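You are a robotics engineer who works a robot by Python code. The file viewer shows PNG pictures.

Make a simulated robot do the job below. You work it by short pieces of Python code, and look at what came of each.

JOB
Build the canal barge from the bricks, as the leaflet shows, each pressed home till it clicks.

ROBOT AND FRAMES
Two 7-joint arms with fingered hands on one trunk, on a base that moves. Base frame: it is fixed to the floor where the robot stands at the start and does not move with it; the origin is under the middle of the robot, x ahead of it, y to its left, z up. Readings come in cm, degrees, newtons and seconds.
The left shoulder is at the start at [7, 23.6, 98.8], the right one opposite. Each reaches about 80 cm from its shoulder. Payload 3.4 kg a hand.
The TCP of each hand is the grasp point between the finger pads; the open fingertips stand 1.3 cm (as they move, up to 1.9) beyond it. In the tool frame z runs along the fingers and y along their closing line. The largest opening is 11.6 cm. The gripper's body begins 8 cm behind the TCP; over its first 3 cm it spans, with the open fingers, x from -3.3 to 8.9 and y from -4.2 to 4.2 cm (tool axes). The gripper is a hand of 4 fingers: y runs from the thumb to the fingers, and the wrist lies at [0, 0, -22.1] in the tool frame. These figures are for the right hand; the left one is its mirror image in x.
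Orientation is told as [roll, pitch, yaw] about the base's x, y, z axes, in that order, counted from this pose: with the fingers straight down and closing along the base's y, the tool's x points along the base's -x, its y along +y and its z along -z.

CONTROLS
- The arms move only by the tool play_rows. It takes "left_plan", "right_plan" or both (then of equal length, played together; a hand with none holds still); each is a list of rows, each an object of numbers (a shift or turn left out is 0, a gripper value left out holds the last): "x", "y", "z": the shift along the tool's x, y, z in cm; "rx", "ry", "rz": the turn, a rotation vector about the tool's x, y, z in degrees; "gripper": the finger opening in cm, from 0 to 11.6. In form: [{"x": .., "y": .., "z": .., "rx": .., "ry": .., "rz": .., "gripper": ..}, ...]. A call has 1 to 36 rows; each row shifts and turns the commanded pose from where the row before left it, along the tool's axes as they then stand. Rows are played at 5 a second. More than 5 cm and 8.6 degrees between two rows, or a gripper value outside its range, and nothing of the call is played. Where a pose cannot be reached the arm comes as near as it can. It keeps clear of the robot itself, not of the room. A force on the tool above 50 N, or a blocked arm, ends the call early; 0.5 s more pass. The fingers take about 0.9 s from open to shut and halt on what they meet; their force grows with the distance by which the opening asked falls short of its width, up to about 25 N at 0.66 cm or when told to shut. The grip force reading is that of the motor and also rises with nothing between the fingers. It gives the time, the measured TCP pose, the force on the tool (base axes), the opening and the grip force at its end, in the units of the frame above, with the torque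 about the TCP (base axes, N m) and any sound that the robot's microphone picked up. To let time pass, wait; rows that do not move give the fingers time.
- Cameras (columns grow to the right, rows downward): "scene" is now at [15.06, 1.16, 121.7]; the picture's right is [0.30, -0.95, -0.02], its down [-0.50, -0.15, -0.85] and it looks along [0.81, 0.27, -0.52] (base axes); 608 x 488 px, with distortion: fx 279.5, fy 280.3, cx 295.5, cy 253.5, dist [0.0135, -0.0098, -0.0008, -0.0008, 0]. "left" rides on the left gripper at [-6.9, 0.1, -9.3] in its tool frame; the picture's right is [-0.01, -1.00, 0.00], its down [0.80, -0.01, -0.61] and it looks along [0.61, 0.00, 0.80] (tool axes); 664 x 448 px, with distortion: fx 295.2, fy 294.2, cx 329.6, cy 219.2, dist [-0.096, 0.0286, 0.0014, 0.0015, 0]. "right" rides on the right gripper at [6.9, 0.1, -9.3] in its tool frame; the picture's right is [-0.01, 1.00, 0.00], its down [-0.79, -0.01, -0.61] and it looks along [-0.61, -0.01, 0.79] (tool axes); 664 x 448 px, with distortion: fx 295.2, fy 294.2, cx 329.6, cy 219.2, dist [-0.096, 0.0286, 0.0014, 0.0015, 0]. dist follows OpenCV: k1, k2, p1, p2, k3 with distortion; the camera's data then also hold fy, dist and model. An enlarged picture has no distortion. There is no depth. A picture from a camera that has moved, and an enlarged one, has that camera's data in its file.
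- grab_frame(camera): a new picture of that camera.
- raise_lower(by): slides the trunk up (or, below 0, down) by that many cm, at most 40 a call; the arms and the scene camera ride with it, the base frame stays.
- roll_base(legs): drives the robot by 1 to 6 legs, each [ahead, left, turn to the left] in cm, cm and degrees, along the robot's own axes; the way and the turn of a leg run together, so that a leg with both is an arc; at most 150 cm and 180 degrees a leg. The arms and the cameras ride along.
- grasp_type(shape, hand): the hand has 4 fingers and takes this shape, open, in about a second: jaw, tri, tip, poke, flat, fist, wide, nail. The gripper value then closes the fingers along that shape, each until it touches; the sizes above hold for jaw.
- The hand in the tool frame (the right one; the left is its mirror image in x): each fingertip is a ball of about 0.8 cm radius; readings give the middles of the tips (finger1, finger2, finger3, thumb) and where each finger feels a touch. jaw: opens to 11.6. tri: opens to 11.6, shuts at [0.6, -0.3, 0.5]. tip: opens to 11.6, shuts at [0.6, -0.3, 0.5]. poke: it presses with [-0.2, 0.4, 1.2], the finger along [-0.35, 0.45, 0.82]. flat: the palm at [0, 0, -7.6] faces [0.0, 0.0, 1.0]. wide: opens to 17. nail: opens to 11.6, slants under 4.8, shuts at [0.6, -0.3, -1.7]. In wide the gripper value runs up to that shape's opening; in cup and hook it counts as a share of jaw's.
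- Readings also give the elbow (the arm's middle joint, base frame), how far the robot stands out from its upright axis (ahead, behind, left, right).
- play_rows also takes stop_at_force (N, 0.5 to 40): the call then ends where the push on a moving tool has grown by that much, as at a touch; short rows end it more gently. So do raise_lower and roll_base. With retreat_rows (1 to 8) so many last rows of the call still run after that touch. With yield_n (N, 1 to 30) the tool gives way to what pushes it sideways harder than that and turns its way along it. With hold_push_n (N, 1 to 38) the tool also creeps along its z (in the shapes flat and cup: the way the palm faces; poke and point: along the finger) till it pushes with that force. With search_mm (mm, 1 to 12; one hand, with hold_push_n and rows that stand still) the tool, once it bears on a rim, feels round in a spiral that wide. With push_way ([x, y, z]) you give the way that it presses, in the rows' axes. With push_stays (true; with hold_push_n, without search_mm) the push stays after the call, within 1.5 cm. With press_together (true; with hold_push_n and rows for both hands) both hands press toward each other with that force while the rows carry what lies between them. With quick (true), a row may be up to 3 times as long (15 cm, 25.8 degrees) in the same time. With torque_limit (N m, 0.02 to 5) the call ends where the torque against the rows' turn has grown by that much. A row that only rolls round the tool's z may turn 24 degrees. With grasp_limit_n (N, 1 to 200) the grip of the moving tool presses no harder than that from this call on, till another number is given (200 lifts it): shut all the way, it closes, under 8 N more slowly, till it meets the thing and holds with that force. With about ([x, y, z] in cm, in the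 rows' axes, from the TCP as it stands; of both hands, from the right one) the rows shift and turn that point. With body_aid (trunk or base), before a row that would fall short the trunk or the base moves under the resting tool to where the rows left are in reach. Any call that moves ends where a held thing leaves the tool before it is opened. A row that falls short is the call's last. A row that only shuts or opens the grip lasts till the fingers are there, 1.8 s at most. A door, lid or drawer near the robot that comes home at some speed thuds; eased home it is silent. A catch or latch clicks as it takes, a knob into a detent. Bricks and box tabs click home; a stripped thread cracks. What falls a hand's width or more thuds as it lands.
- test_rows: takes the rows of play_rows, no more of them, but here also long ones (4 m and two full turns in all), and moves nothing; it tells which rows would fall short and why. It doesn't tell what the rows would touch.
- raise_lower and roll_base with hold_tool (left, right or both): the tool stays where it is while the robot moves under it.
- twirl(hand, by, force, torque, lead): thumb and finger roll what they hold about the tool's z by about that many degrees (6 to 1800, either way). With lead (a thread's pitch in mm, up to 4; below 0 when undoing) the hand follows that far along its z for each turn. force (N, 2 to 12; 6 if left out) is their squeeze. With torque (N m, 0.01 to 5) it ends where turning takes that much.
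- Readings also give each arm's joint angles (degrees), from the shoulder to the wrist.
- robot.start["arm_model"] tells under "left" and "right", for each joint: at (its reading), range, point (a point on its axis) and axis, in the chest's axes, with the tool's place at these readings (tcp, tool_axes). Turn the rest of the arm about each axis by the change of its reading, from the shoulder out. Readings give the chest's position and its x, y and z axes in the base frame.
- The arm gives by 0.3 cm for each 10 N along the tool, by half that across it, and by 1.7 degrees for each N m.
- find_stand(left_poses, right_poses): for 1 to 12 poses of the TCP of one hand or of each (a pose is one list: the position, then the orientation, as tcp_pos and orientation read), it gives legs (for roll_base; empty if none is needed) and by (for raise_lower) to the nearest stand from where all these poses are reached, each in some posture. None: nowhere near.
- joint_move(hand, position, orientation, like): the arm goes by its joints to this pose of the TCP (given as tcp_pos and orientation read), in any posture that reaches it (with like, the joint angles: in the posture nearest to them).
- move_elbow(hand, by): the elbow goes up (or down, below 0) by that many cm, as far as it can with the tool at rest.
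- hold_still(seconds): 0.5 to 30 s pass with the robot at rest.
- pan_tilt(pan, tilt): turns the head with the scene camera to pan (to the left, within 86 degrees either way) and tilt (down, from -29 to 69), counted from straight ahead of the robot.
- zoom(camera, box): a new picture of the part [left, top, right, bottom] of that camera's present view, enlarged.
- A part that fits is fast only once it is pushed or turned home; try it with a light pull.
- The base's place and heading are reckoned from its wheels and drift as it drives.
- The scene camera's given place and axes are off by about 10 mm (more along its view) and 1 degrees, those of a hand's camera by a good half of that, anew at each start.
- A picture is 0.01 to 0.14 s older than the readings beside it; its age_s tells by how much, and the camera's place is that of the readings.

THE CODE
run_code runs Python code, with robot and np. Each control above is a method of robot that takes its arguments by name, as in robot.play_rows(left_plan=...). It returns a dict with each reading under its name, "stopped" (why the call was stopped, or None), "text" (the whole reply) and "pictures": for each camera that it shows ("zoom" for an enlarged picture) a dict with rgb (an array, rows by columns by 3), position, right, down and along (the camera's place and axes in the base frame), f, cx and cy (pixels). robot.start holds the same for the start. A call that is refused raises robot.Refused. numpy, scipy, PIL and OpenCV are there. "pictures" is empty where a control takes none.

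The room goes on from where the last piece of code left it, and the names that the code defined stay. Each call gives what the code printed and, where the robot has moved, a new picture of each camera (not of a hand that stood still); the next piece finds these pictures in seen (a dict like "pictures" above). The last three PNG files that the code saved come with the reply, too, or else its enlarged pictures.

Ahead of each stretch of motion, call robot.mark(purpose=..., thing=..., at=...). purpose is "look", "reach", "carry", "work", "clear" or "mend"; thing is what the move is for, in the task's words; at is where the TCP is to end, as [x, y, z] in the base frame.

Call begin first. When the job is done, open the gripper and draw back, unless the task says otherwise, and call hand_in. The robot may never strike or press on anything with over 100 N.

Request:
begin()

```text
The code runs in /workdir/runs/start0.
time_s: 0.0
left_tcp_pos: [37.09, 36.34, 115.11]
left_orientation: [0.0, -0.1, 0.0]
left_contact_force: [0.3, 0.4, -0.1]
left_wrist_torque: [-0.02, 0.01, -0.03]
left_finger_gap: 11.58
left_grip_force: 0.1
left_shape: jaw
left_fingertips: [[-1.86, 6.62, 0.45], [1.89, 6.57, 0.46], [1.87, -6.55, 0.53], [-1.82, -6.58, 0.45]]
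left_joint angles: [-1.3, 144.3, 19.3, 71.1, 142.9, -115.0, 94.5]
left_elbow: [10.05, 38.75, 121.48]
right_tcp_pos: [46.75, 0.41, 102.67]
right_orientation: [0.0, 0.0, -0.1]
right_contact_force: [0.2, -0.1, 0.0]
right_wrist_torque: [0.02, 0.0, 0.01]
right_finger_gap: 11.57
right_grip_force: 0.0
right_shape: jaw
right_fingertips: [[1.88, 6.57, 0.43], [-1.88, 6.66, 0.45], [-1.86, -6.6, 0.41], [1.89, -6.61, 0.5]]
right_joint angles: [116.2, -0.9, -77.0, 54.7, -74.9, 115.2, 151.9]
right_elbow: [31.13, -20.41, 111.36]
trunk travel left (down, up): [-49.5, 44.5]
robot x, y, heading: [0.34, -0.14, 0.1]
stands out: [51.5, 26.3, 44.0, 30.9]
chest position: [0.24, -1.63, 98.92]
chest axes: [[1.0, 0.0, -0.0024], [0.0, 0.9999, 0.0162], [0.0024, -0.0162, 0.9999]]
head pan, tilt: [17.7, 31.7]
at 0 s; pictures: scene, right, left
```

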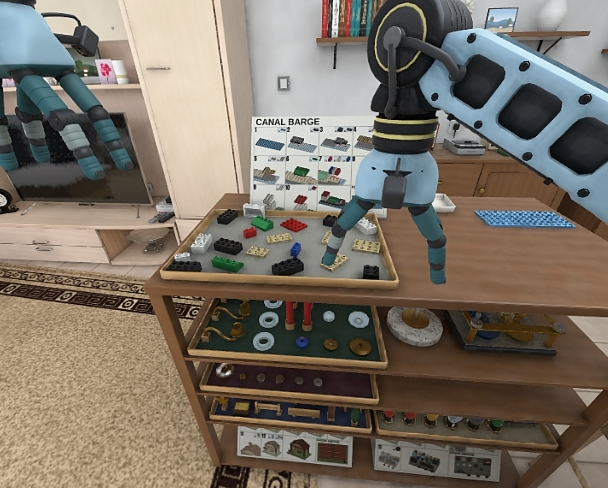

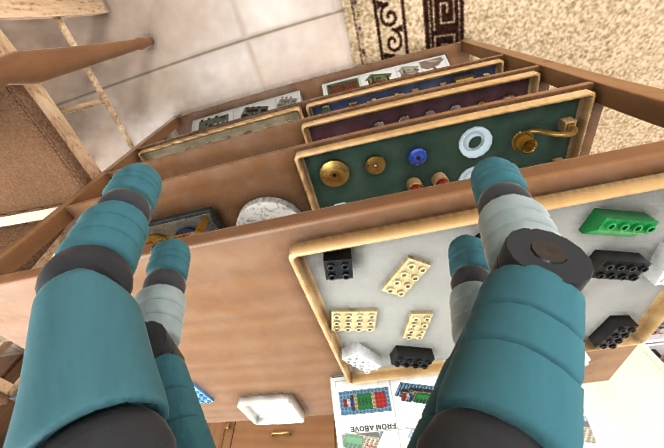

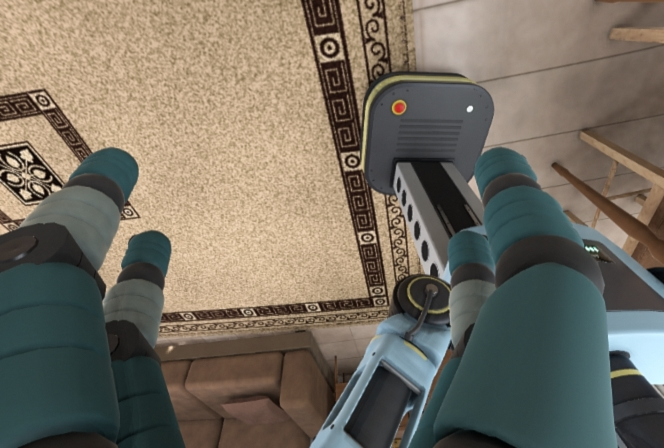

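```python
from PIL import Image
import os
print(robot.start.keys())
for k,v in robot.start['pictures'].items():
    print(k,{a:(b if a!='rgb' else b.shape) for a,b in v.items()})
r=robot.zoom(camera='scene',box=[245,110,385,220])
print(r['text'])
z=r['pictures']['zoom']; print({a:(b if a!='rgb' else b.shape) for a,b in z.items()})
Image.fromarray(z['rgb']).save('z1.png')
r=robot.zoom(camera='scene',box=[155,190,405,300])
Image.fromarray(r['pictures']['zoom']['rgb']).save('z2.png')
r=robot.zoom(camera='scene',box=[460,180,600,260])
Image.fromarray(r['pictures']['zoom']['rgb']).save('z3.png')
```

```text
dict_keys(['stopped', 'text', 'time_s', 'left_tcp_pos', 'left_orientation', 'left_contact_force', 'left_wrist_torque', 'left_finger_gap', 'left_grip_force', 'left_shape', 'left_fingertips', 'left_joint angles', 'left_elbow', 'right_tcp_pos', 'right_orientation', 'right_contact_force', 'right_wrist_torque', 'right_finger_gap', 'right_grip_force', 'right_shape', 'right_fingertips', 'right_joint angles', 'right_elbow', 'trunk travel left (down, up)', 'robot x, y, heading', 'stands out', 'chest position', 'chest axes', 'head pan, tilt', 'pictures', 'arm_model'])
scene {'position': array([ 15.06,   1.16, 121.7 ]), 'right': array([ 0.3036, -0.9527, -0.0161]), 'down': array([-0.5024, -0.1457, -0.8523]), 'along': array([ 0.8096,  0.2669, -0.5229]), 'f': 279.5, 'cx': 295.5, 'cy': 253.5, 'fy': 280.3, 'dist': array([ 0.0135, -0.0098, -0.0008, -0.0008,  0.    ]), 'model': 'radial', 'age_s': 0.045, 'rgb': (488, 608, 3)}
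right {'position': array([ 39.85,   0.55, 111.89]), 'right': array([ 0.0099,  1.    , -0.0017]), 'down': array([ 0.7934, -0.0069,  0.6087]), 'along': array([ 0.6087, -0.0073, -0.7933]), 'f': 295.2, 'cx': 329.6, 'cy': 219.2, 'fy': 294.2, 'dist': array([-0.096 ,  0.0286,  0.0014,  0.0015,  0.    ]), 'model': 'radial', 'age_s': 0.052, 'rgb': (448, 664, 3)}
left {'position': array([ 44.04,  36.57, 124.39]), 'right': array([ 7.e-03, -1.e+00, -7.e-04]), 'down': array([-0.7948, -0.006 ,  0.6068]), 'along': array([-0.6067, -0.0037, -0.7948]), 'f': 295.2, 'cx': 329.6, 'cy': 219.2, 'fy': 294.2, 'dist': array([-0.096 ,  0.0286,  0.0014,  0.0015,  0.    ]), 'model': 'radial', 'age_s': 0.045, 'rgb': (448, 664, 3)}
4.35 times; it has an f, cx and cy of its own
{'position': array([ 15.06,   1.16, 121.7 ]), 'right': array([ 0.3036, -0.9527, -0.0161]), 'down': array([-0.5024, -0.1457, -0.8523]), 'along': array([ 0.8096,  0.2669, -0.5229]), 'f': 1215.2, 'cx': 219.2, 'cy': 625.5, 'age_s': 0.045, 'rgb': (486, 608, 3)}
at 0 s; pictures: z1.png, z2.png, z3.png
```

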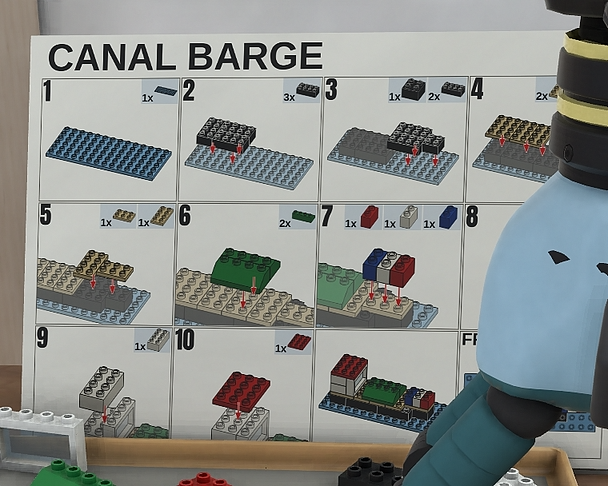

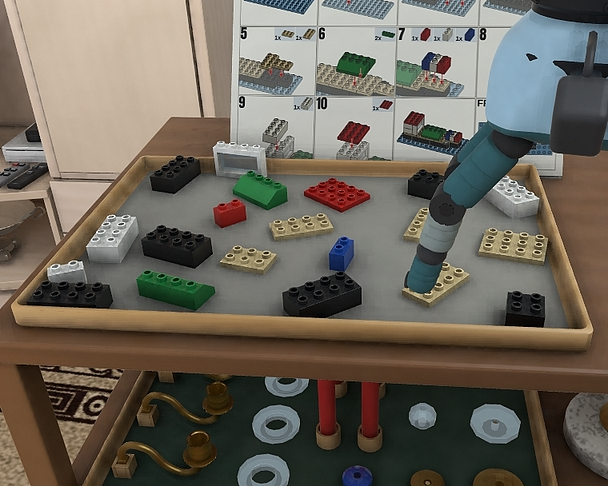

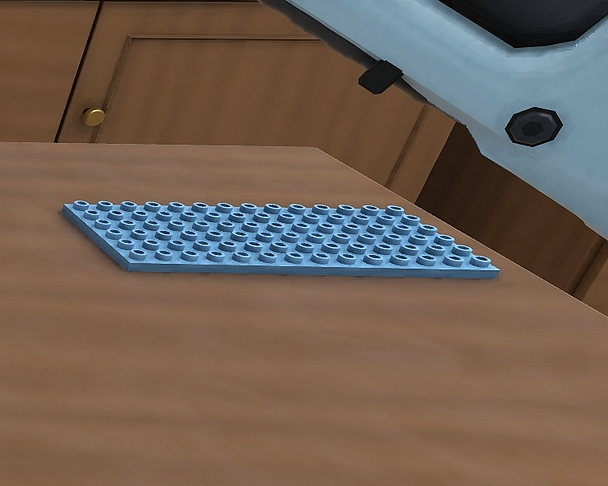

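```python
def zm(cam,box,name=None,rot=False,scale=1):
    r=robot.zoom(camera=cam,box=[int(b) for b in box])
    z=r['pictures']['zoom']
    im=Image.fromarray(z['rgb'])
    if rot: im=im.rotate(180)
    if scale!=1: im=im.resize((int(im.width*scale),int(im.height*scale)),Image.LANCZOS)
    if name: im.save(name)
    return z
zm('scene',[250,122,322,180],'z1.png',scale=2)
zm('scene',[300,122,372,180],'z2.png',scale=2)
zm('scene',[250,160,350,220],'z3.png',scale=2)
print(robot.start['arm_model'])
```

```text
{'left': {'at': [-1.27, 144.33, 19.32, 71.1, 142.94, -114.98, 94.52], 'range': [[-66.0, 170.0], [-23.0, 147.0], [-147.0, 147.0], [2.0, 144.0], [-164.0, 164.0], [-115.0, 115.0], [-172.0, 172.0]], 'point': [[6.77, 18.51, -0.5], [6.77, 25.2, -0.61], [6.9, 30.09, 5.98], [9.92, 40.74, 21.86], [17.84, 42.03, 28.04], [36.45, 40.83, 36.89], [36.48, 40.65, 31.39]], 'axis': [[0.0, -0.9999, 0.0162], [0.9998, -0.0004, -0.0198], [-0.0161, -0.5961, -0.8027], [0.3199, 0.7576, -0.569], [-0.9015, 0.0586, -0.4288], [-0.0796, -0.9963, 0.0311], [-0.005, 0.0316, 0.9995]], 'slides': [False, False, False, False, False, False, False], 'tcp': [36.56, 40.13, 14.76], 'tool_axes': [[-1.0, 0.0006, -0.005], [0.0008, 0.9995, -0.0316], [0.005, -0.0316, -0.9995]]}, 'right': {'at': [116.17, -0.94, -76.99, 54.68, -74.89, 115.2, 151.87], 'range': [[-66.0, 170.0], [-23.0, 147.0], [-147.0, 147.0], [2.0, 144.0], [-164.0, 164.0], [-115.0, 115.0], [-172.0, 172.0]], 'point': [[6.76, -15.32, 0.05], [6.76, -22.01, 0.16], [14.12, -21.82, 3.79], [30.95, -18.57, 12.78], [37.37, -12.26, 17.43], [46.14, 4.48, 25.72], [46.17, 4.3, 20.23]], 'axis': [[0.0, -0.9999, 0.0162], [0.4432, -0.0145, -0.8963], [0.8963, 0.0235, 0.4428], [-0.4285, -0.2109, 0.8786], [0.4251, 0.8109, 0.402], [-0.8814, 0.4719, -0.0199], [0.0052, -0.0323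, -0.9995]], 'slides': [False, False, False, False, False, False, False], 'tcp': [46.26, 3.76, 3.59], 'tool_axes': [[-1.0, 0.0007, -0.0052], [0.0009, 0.9995, -0.0323], [0.0052, -0.0323, -0.9995]]}}
at 0 s; pictures: z1.png, z2.png, z3.png
```

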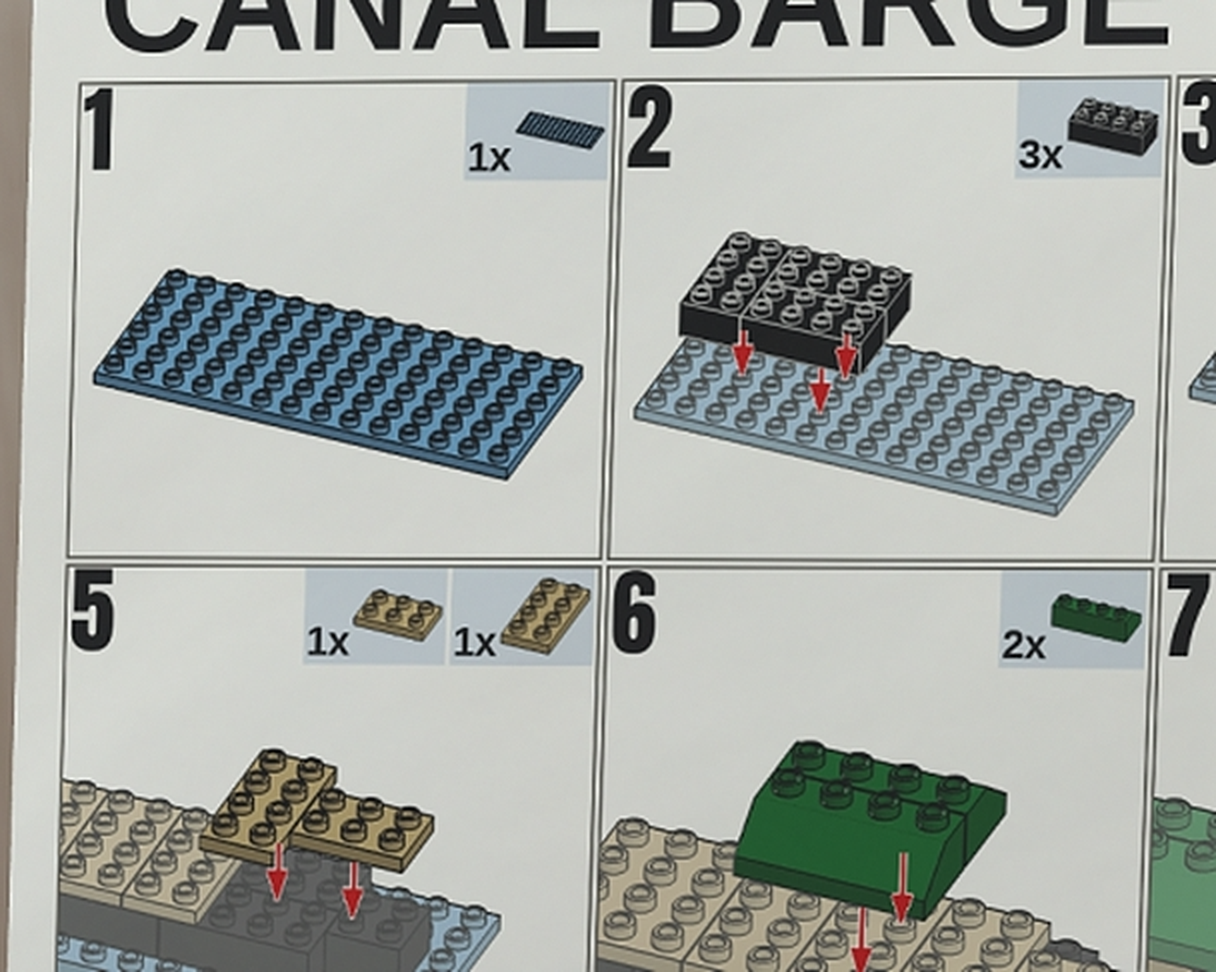

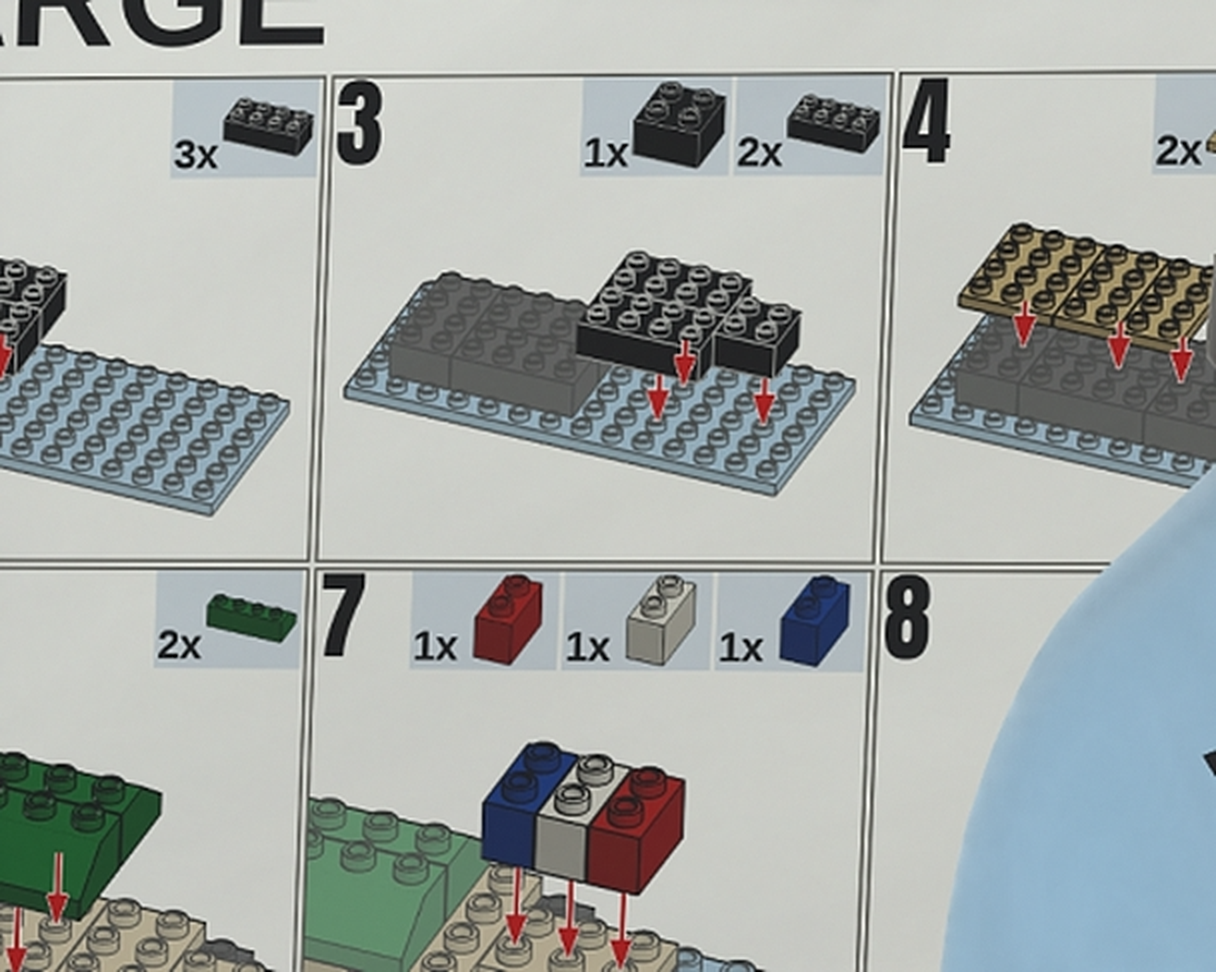

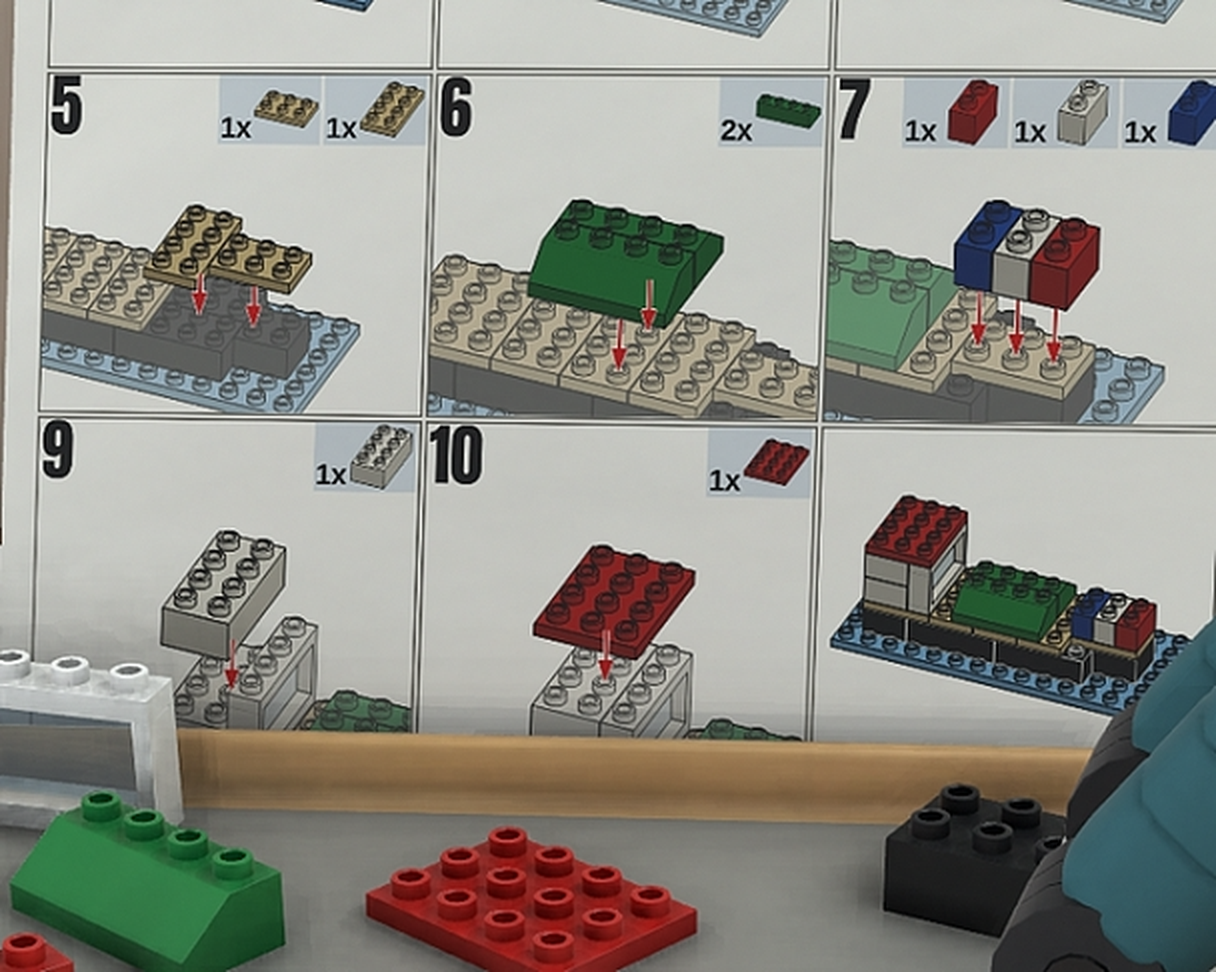

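```python
zm('right',[325,365,445,448],'z1.png',rot=True,scale=2)
zm('right',[285,225,475,385],'z2.png',rot=True,scale=1.5)
zm('scene',[0,0,608,488],'z3.png',scale=2)
```

```text
at 0 s; pictures: z1.png, z2.png, z3.png
```

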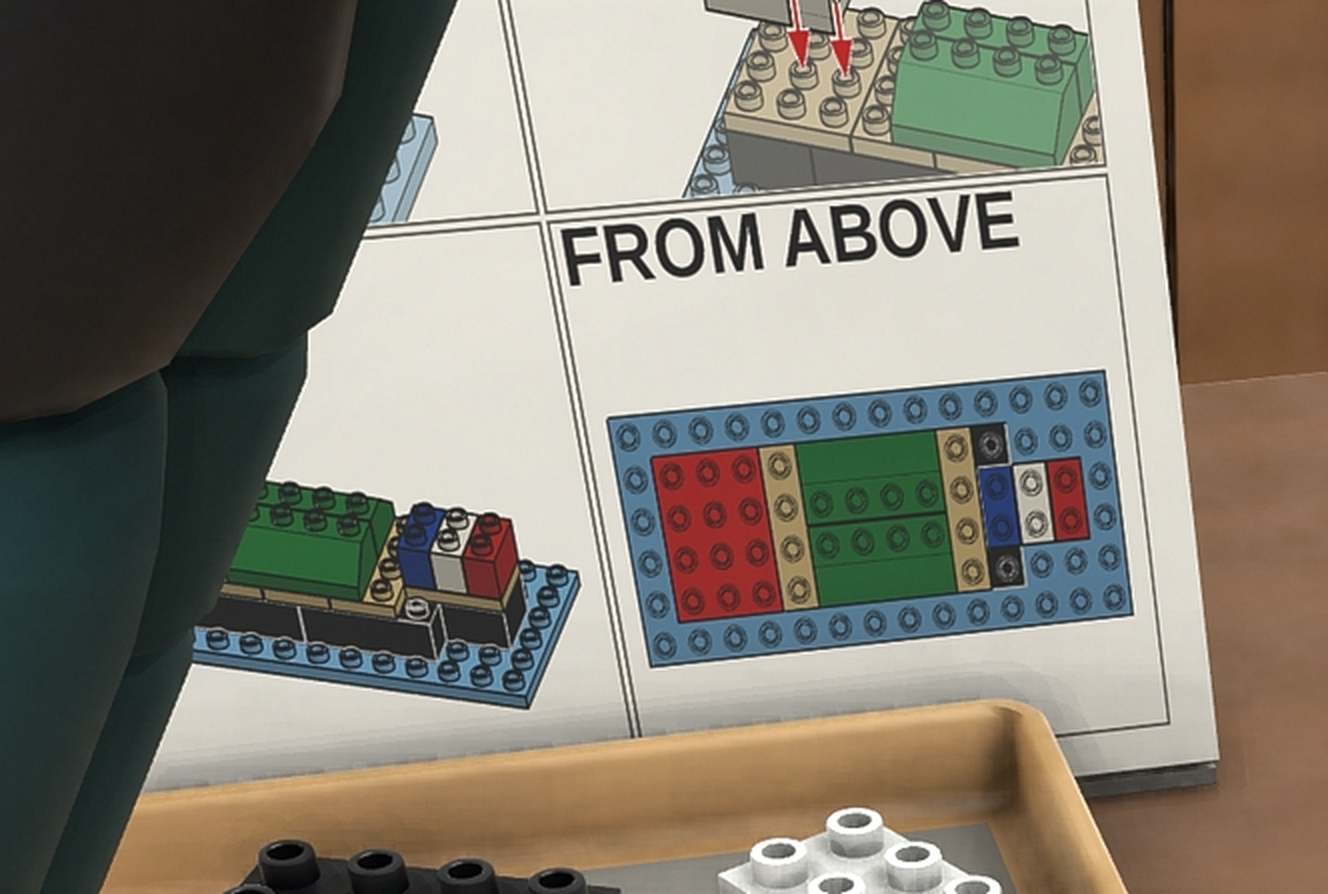

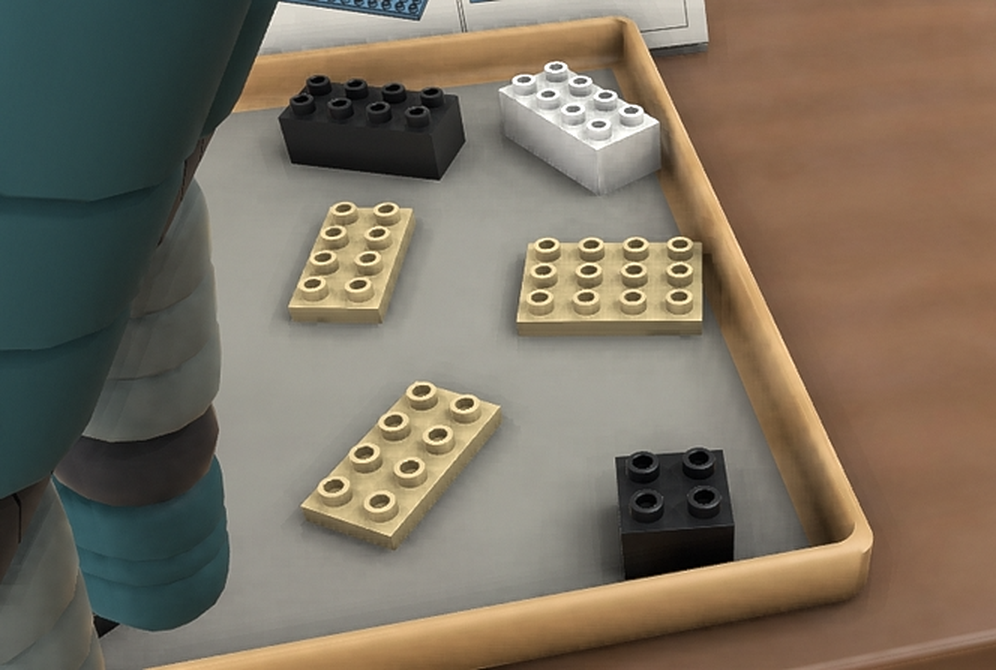

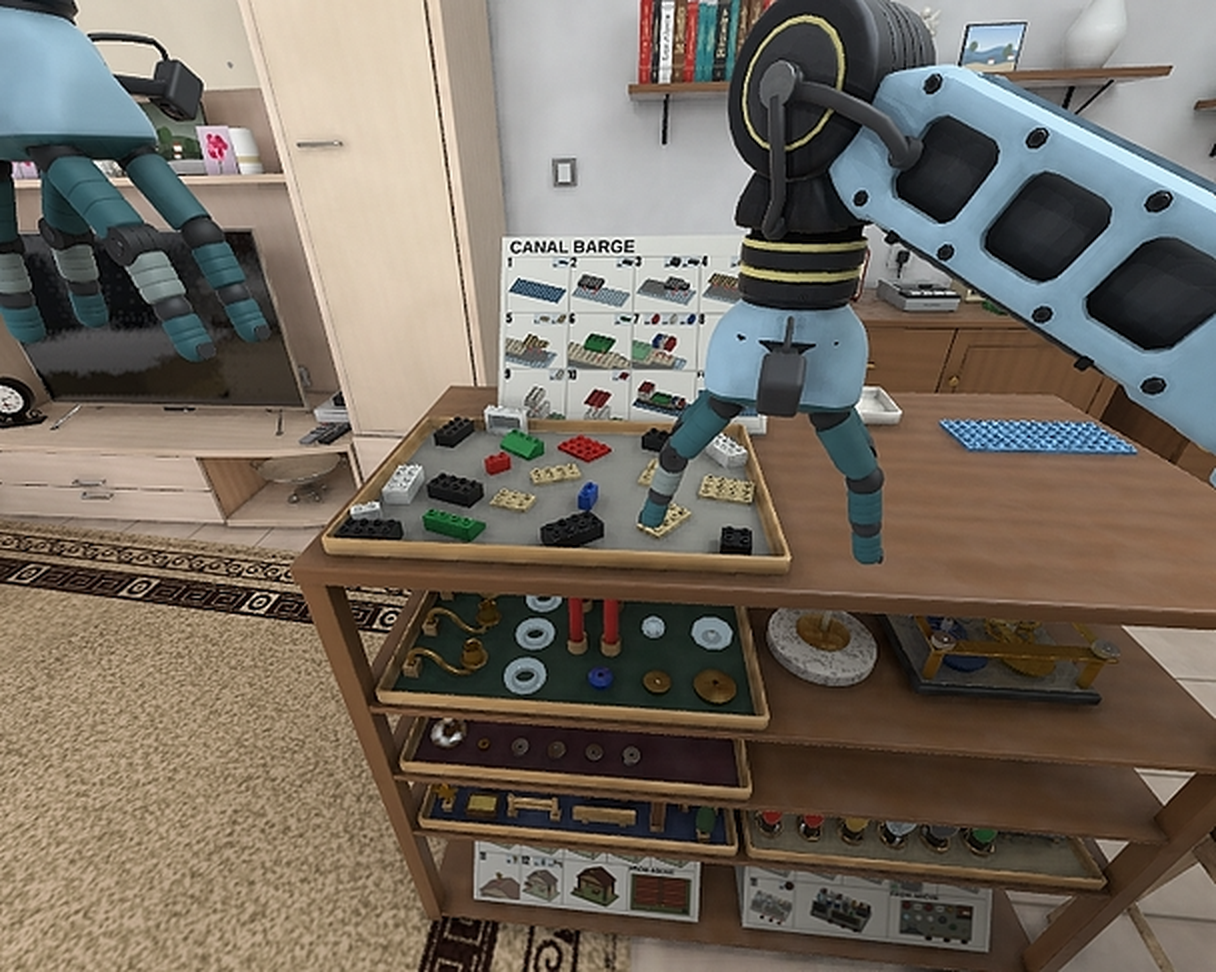

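```python
import cv2
from scipy.spatial.transform import Rotation as Rot
from scipy.optimize import least_squares
def camR(c): return np.array([c['right'],c['down'],c['along']],float)
def ray(c,u,v):
    K=np.array([[c['f'],0,c['cx']],[0,c.get('fy',c['f']),c['cy']],[0,0,1.]])
    d=np.array(c.get('dist',np.zeros(5)),float)
    p=cv2.undistortPointsIter(np.array([[[u,v]]],float),K,d,None,None,(3,50,1e-9))[0,0]
    w=camR(c).T@np.array([p[0],p[1],1.]); return np.array(c['position'],float),w/np.linalg.norm(w)
def onz(c,u,v,z):
    o,w=ray(c,u,v); return o+w*(z-o[2])/w[2]
def proj(c,P):
    P=np.atleast_2d(np.array(P,float)); q=(P-c['position'])@camR(c).T
    K=np.array([[c['f'],0,c['cx']],[0,c.get('fy',c['f']),c['cy']],[0,0,1.]])
    d=np.array(c.get('dist',np.zeros(5)),float)
    return cv2.projectPoints(q,np.zeros(3),np.zeros(3),K,d)[0][:,0]
def tri(rs):
    A=np.zeros((3,3));b=np.zeros(3)
    for o,w in rs:
        M=np.eye(3)-np.outer(w,w);A+=M;b+=M@o
    P=np.linalg.solve(A,b)
    return P,[float(np.linalg.norm(np.cross(P-o,w))) for o,w in rs]
zs=zm('scene',[310,205,400,295],'z1.png',scale=2)
zr=zm('right',[285,225,475,385],'z2.png',scale=1.5)
print(zs['rgb'].shape,zr['rgb'].shape)
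```

```text
(486, 608, 3) (447, 664, 3)
at 0 s; pictures: z1.png, z2.png
```

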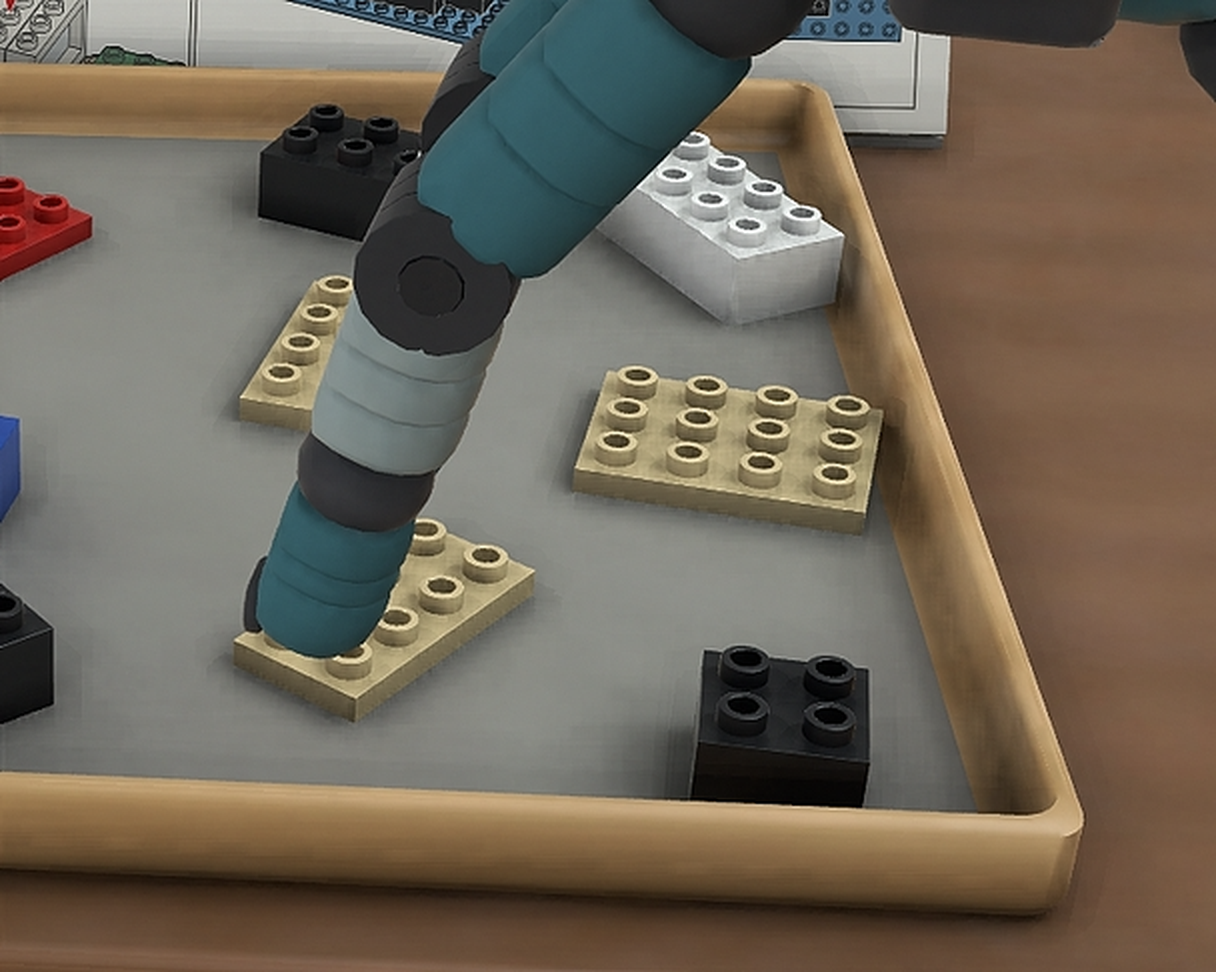

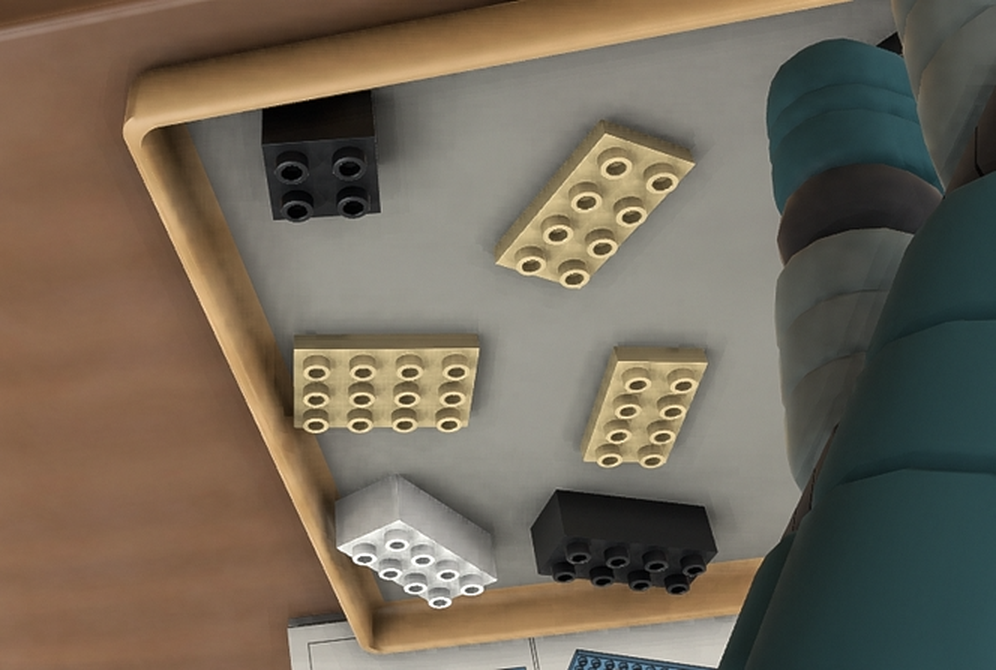

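```python
pairs={'t34_nl':((616,441),(456,372)),'t34_nr':((835,474),(315,372)),'t34_fl':((637,375),(450,425)),'t34_fr':((848,405),(315,426)),
'b22_nl':((743,708),(349,167)),'b22_nr':((829,718),(291,171)),'b22_fl':((744,660),(352,207)),'b22_fr':((829,670),(297,211)),
'w_nr':((801,214),(363,558)),'w_nl':((747,226),(398,544)),'t24':((486,556),(530,265)),'t24b':((281,373),(684,385))}
for k,(a,b) in pairs.items():
    P,e=tri([ray(zs,(a[0]+.5)/2-.5,(a[1]+.5)/2-.5),ray(zr,(b[0]+.5)/1.5-.5,(b[1]+.5)/1.5-.5)])
    print(k,P.round(2),np.round(e,2))
```

```text
t34_nl [75.9   5.87 87.45] [0.26 0.26]
t34_nr [79.14  1.01 85.39] [0.18 0.18]
t34_fl [78.1   5.74 88.07] [0.31 0.31]
t34_fr [83.52  0.99 84.93] [0.24 0.24]
b22_nl [65.61  2.01 87.59] [0.08 0.08]
b22_nr [65.99  0.34 87.4 ] [0.03 0.03]
b22_fl [67.54  2.15 87.43] [0.08 0.08]
b22_fr [68.02  0.48 87.17] [0.06 0.06]
w_nr [82.94  2.68 90.37] [0.33 0.33]
w_nl [79.82  3.75 91.4 ] [0.34 0.34]
t24 [70.11  7.82 87.49] [0.21 0.21]
t24b [74.36 13.2  88.95] [0.25 0.25]
at 0 s; pictures: none, as the robot has not moved
```

```python
for z in [84,86,87,88,89,90]:
    S={k:onz(zs,(a[0]+.5)/2-.5,(a[1]+.5)/2-.5,z) for k,(a,b) in pairs.items()}
    Rr={k:onz(zr,(b[0]+.5)/1.5-.5,(b[1]+.5)/1.5-.5,z) for k,(a,b) in pairs.items()}
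    d=lambda D,a,b:np.linalg.norm(D[a]-D[b])
    print(z,'scene',round(d(S,'t34_nl','t34_nr')/3,3),round(d(S,'t34_nl','t34_fl')/2,3),S['t34_nl'].round(1),'right',round(d(Rr,'t34_nl','t34_nr')/3,3),round(d(Rr,'t34_nl','t34_fl')/2,3),Rr['t34_nl'].round(1))
sc=robot.start['pictures']['scene']
for n,(u,v) in dict(trayNL=(161,270),trayNR=(395,280),trayFL=(210,210),trayFR=(371,212)).items(): print(n,onz(sc,u,v,88.5).round(1))
for n,(u,v) in dict(tNL=(146,284),tNR=(608,305),tFL=(224,194),tFR=(533,197),pNL=(489,226),pNR=(568,227),pFL=(470,212),pFR=(552,212),leafR=(383,216)).items(): print(n,onz(sc,u,v,86).round(1))
```

```text
84 scene 1.758 1.776 [81.7  6.1 84. ] right 1.89 1.898 [81.3  6.9 84. ]
86 scene 1.665 1.682 [78.1  5.8 86. ] right 1.754 1.761 [78.4  6.4 86. ]
87 scene 1.618 1.635 [76.4  5.7 87. ] right 1.687 1.693 [76.9  6.2 87. ]
88 scene 1.572 1.588 [74.6  5.6 88. ] right 1.619 1.625 [75.4  6.  88. ]
89 scene 1.525 1.541 [72.8  5.4 89. ] right 1.551 1.557 [73.9  5.8 89. ]
90 scene 1.478 1.494 [71.1  5.3 90. ] right 1.483 1.489 [72.4  5.5 90. ]
trayNL [52.3 43.2 88.5]
trayNR [62.5 -3.5 88.5]
trayFL [83.4 51.  88.5]
trayFR [95.   3.7 88.5]
tNL [50.  45.8 86. ]
tNR [ 69.1 -41.1  86. ]
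tFL [103.5  58.2  86. ]
tFR [129.  -48.7  86. ]
pNL [ 99.6 -28.7  86. ]
pNR [104.7 -49.2  86. ]
pFL [109.1 -25.6  86. ]
pFR [115.6 -49.4  86. ]
leafR [98.8  0.2 86. ]
at 0 s; pictures: none, as the robot has not moved
```

```python
robot.mark(purpose='look',thing='floor beside the table',at=[46.75,0.41,102.67])
r=robot.pan_tilt(pan=-35,tilt=55)
print(r['text'])
print(r['pictures'].keys())
```

```text
time_s: 1.6
left_tcp_pos: [37.05, 36.42, 114.87]
left_orientation: [0.1, 0.0, -0.1]
left_contact_force: [0.5, 0.2, -1.1]
left_wrist_torque: [0.01, 0.02, 0.0]
left_finger_gap: 11.58
left_grip_force: 0.1
left_shape: jaw
left_fingertips: [[-1.86, 6.62, 0.45], [1.89, 6.57, 0.46], [1.87, -6.55, 0.53], [-1.82, -6.58, 0.45]]
left_joint angles: [-1.1, 144.2, 19.3, 71.5, 142.9, -114.9, 94.6]
left_elbow: [10.05, 38.75, 121.48]
right_tcp_pos: [46.7, 0.45, 102.61]
right_orientation: [0.1, 0.0, -0.1]
right_contact_force: [-0.3, 0.1, 0.3]
right_wrist_torque: [0.04, 0.03, 0.01]
right_finger_gap: 11.57
right_grip_force: 0.1
right_shape: jaw
right_fingertips: [[1.88, 6.57, 0.43], [-1.88, 6.66, 0.45], [-1.86, -6.6, 0.41], [1.89, -6.61, 0.5]]
right_joint angles: [116.1, -0.8, -76.9, 55.1, -74.8, 115.2, 152.1]
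right_elbow: [31.07, -20.45, 111.51]
trunk travel left (down, up): [-49.5, 44.5]
robot x, y, heading: [0.34, -0.14, 0.1]
stands out: [51.4, 26.3, 44.0, 31.0]
chest position: [0.24, -1.63, 98.92]
chest axes: [[1.0, 0.0, -0.0024], [0.0, 0.9999, 0.0162], [0.0024, -0.0162, 0.9999]]
head pan, tilt: [-35.0, 55.0]
dict_keys([])
at 2 s; pictures: scene
```

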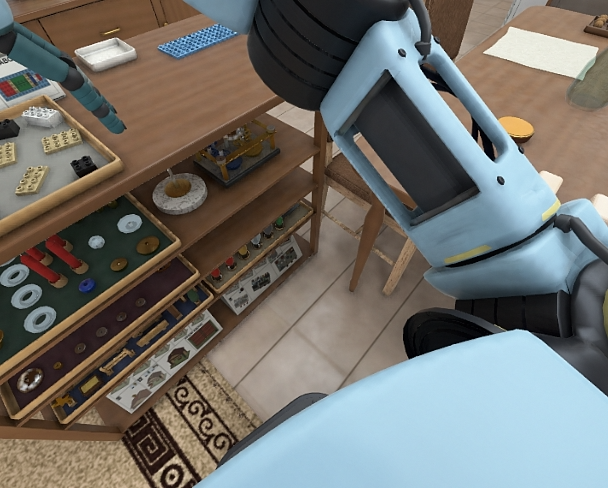

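```python
sc2=seen['scene']
print({a:b for a,b in sc2.items() if a!='rgb'})
Image.fromarray(sc2['rgb']).resize((1216,976),Image.LANCZOS).save('z1.png')
for n,(u,v) in dict(tablelegR=(315,254),chair1=(352,291),chair2=(385,293),tablelegL=(124,436)).items(): print(n,onz(sc2,u,v,0).round(1))
for n,(u,v) in dict(d1=(456,60),d2=(520,150),d3=(530,8)).items(): print(n,onz(sc2,u,v,75).round(1))
for n,(u,v) in dict(e1=(0,262),e2=(283,97),pNL=(176,58),pNR=(238,33),pFL=(157,48)).items(): print(n,onz(sc2,u,v,86.3).round(1))
lc=seen['left']
for n,(u,v) in dict(b1=(372,80),b2=(480,78),b3=(494,105),b4=(488,160),b5=(368,185),b6=(430,72)).items(): print(n,onz(lc,u,v,15).round(1),onz(lc,u,v,25).round(1))
for n,(u,v) in dict(l1=(583,133),l2=(555,165)).items(): print(n,onz(lc,u,v,0).round(1))
rc=seen['right']
for n,(u,v) in dict(l1=(150,42),l2=(60,24),l3=(125,148),tl=(462,42),tr=(180,120)).items(): print(n,onz(rc,u,v,0).round(1))
zm('left',[330,30,664,260],'z2.png',scale=1.5)
zm('scene',[145,10,245,90],'z3.png',scale=2)
```

```text
{'position': array([ 11.89,  -6.53, 117.8 ]), 'right': array([-0.5737, -0.8189, -0.0119]), 'down': array([-0.6722,  0.4791, -0.5645]), 'along': array([ 0.468 , -0.3159, -0.8254]), 'f': 279.5, 'cx': 295.5, 'cy': 253.5, 'fy': 280.3, 'dist': array([ 0.0135, -0.0098, -0.0008, -0.0008,  0.    ]), 'model': 'radial', 'age_s': 0.024}
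tablelegR [ 72.7 -59.5   0. ]
chair1 [ 46.1 -61.    0. ]
chair2 [ 36.5 -72.7   0. ]
tablelegL [49.9 42.7  0. ]
d1 [  69.7 -113.7   75. ]
d2 [ 29.3 -84.8  75. ]
d3 [  83.9 -185.3   75. ]
e1 [51.7 14.7 86.3]
e2 [ 65.3 -40.2  86.3]
pNL [ 98.2 -28.6  86.3]
pNR [103.5 -49.7  86.3]
pFL [107.4 -26.7  86.3]
b1 [21.8 21.8 15. ] [23.8 23.1 25. ]
b2 [ 23.6 -16.2  15. ] [ 25.5 -11.4  25. ]
b3 [ 14.4 -24.3  15. ] [ 17.1 -18.8  25. ]
b4 [ -8.  -29.1  15. ] [ -3.3 -23.1  25. ]
b5 [-20.9  19.7  15. ] [-14.9  21.3  25. ]
b6 [24.9  1.9 15. ] [26.7  5.1 25. ]
l1 [ -0.3 -78.8   0. ]
l2 [-16.8 -72.9   0. ]
l1 [ 48.1 -60.8   0. ]
l2 [ 41.5 -89.8  -0. ]
l3 [ 86.5 -85.7   0. ]
tl [50.1 45.4  0. ]
tr [ 75.7 -58.1   0. ]
at 2 s; pictures: z1.png, z2.png, z3.png
```

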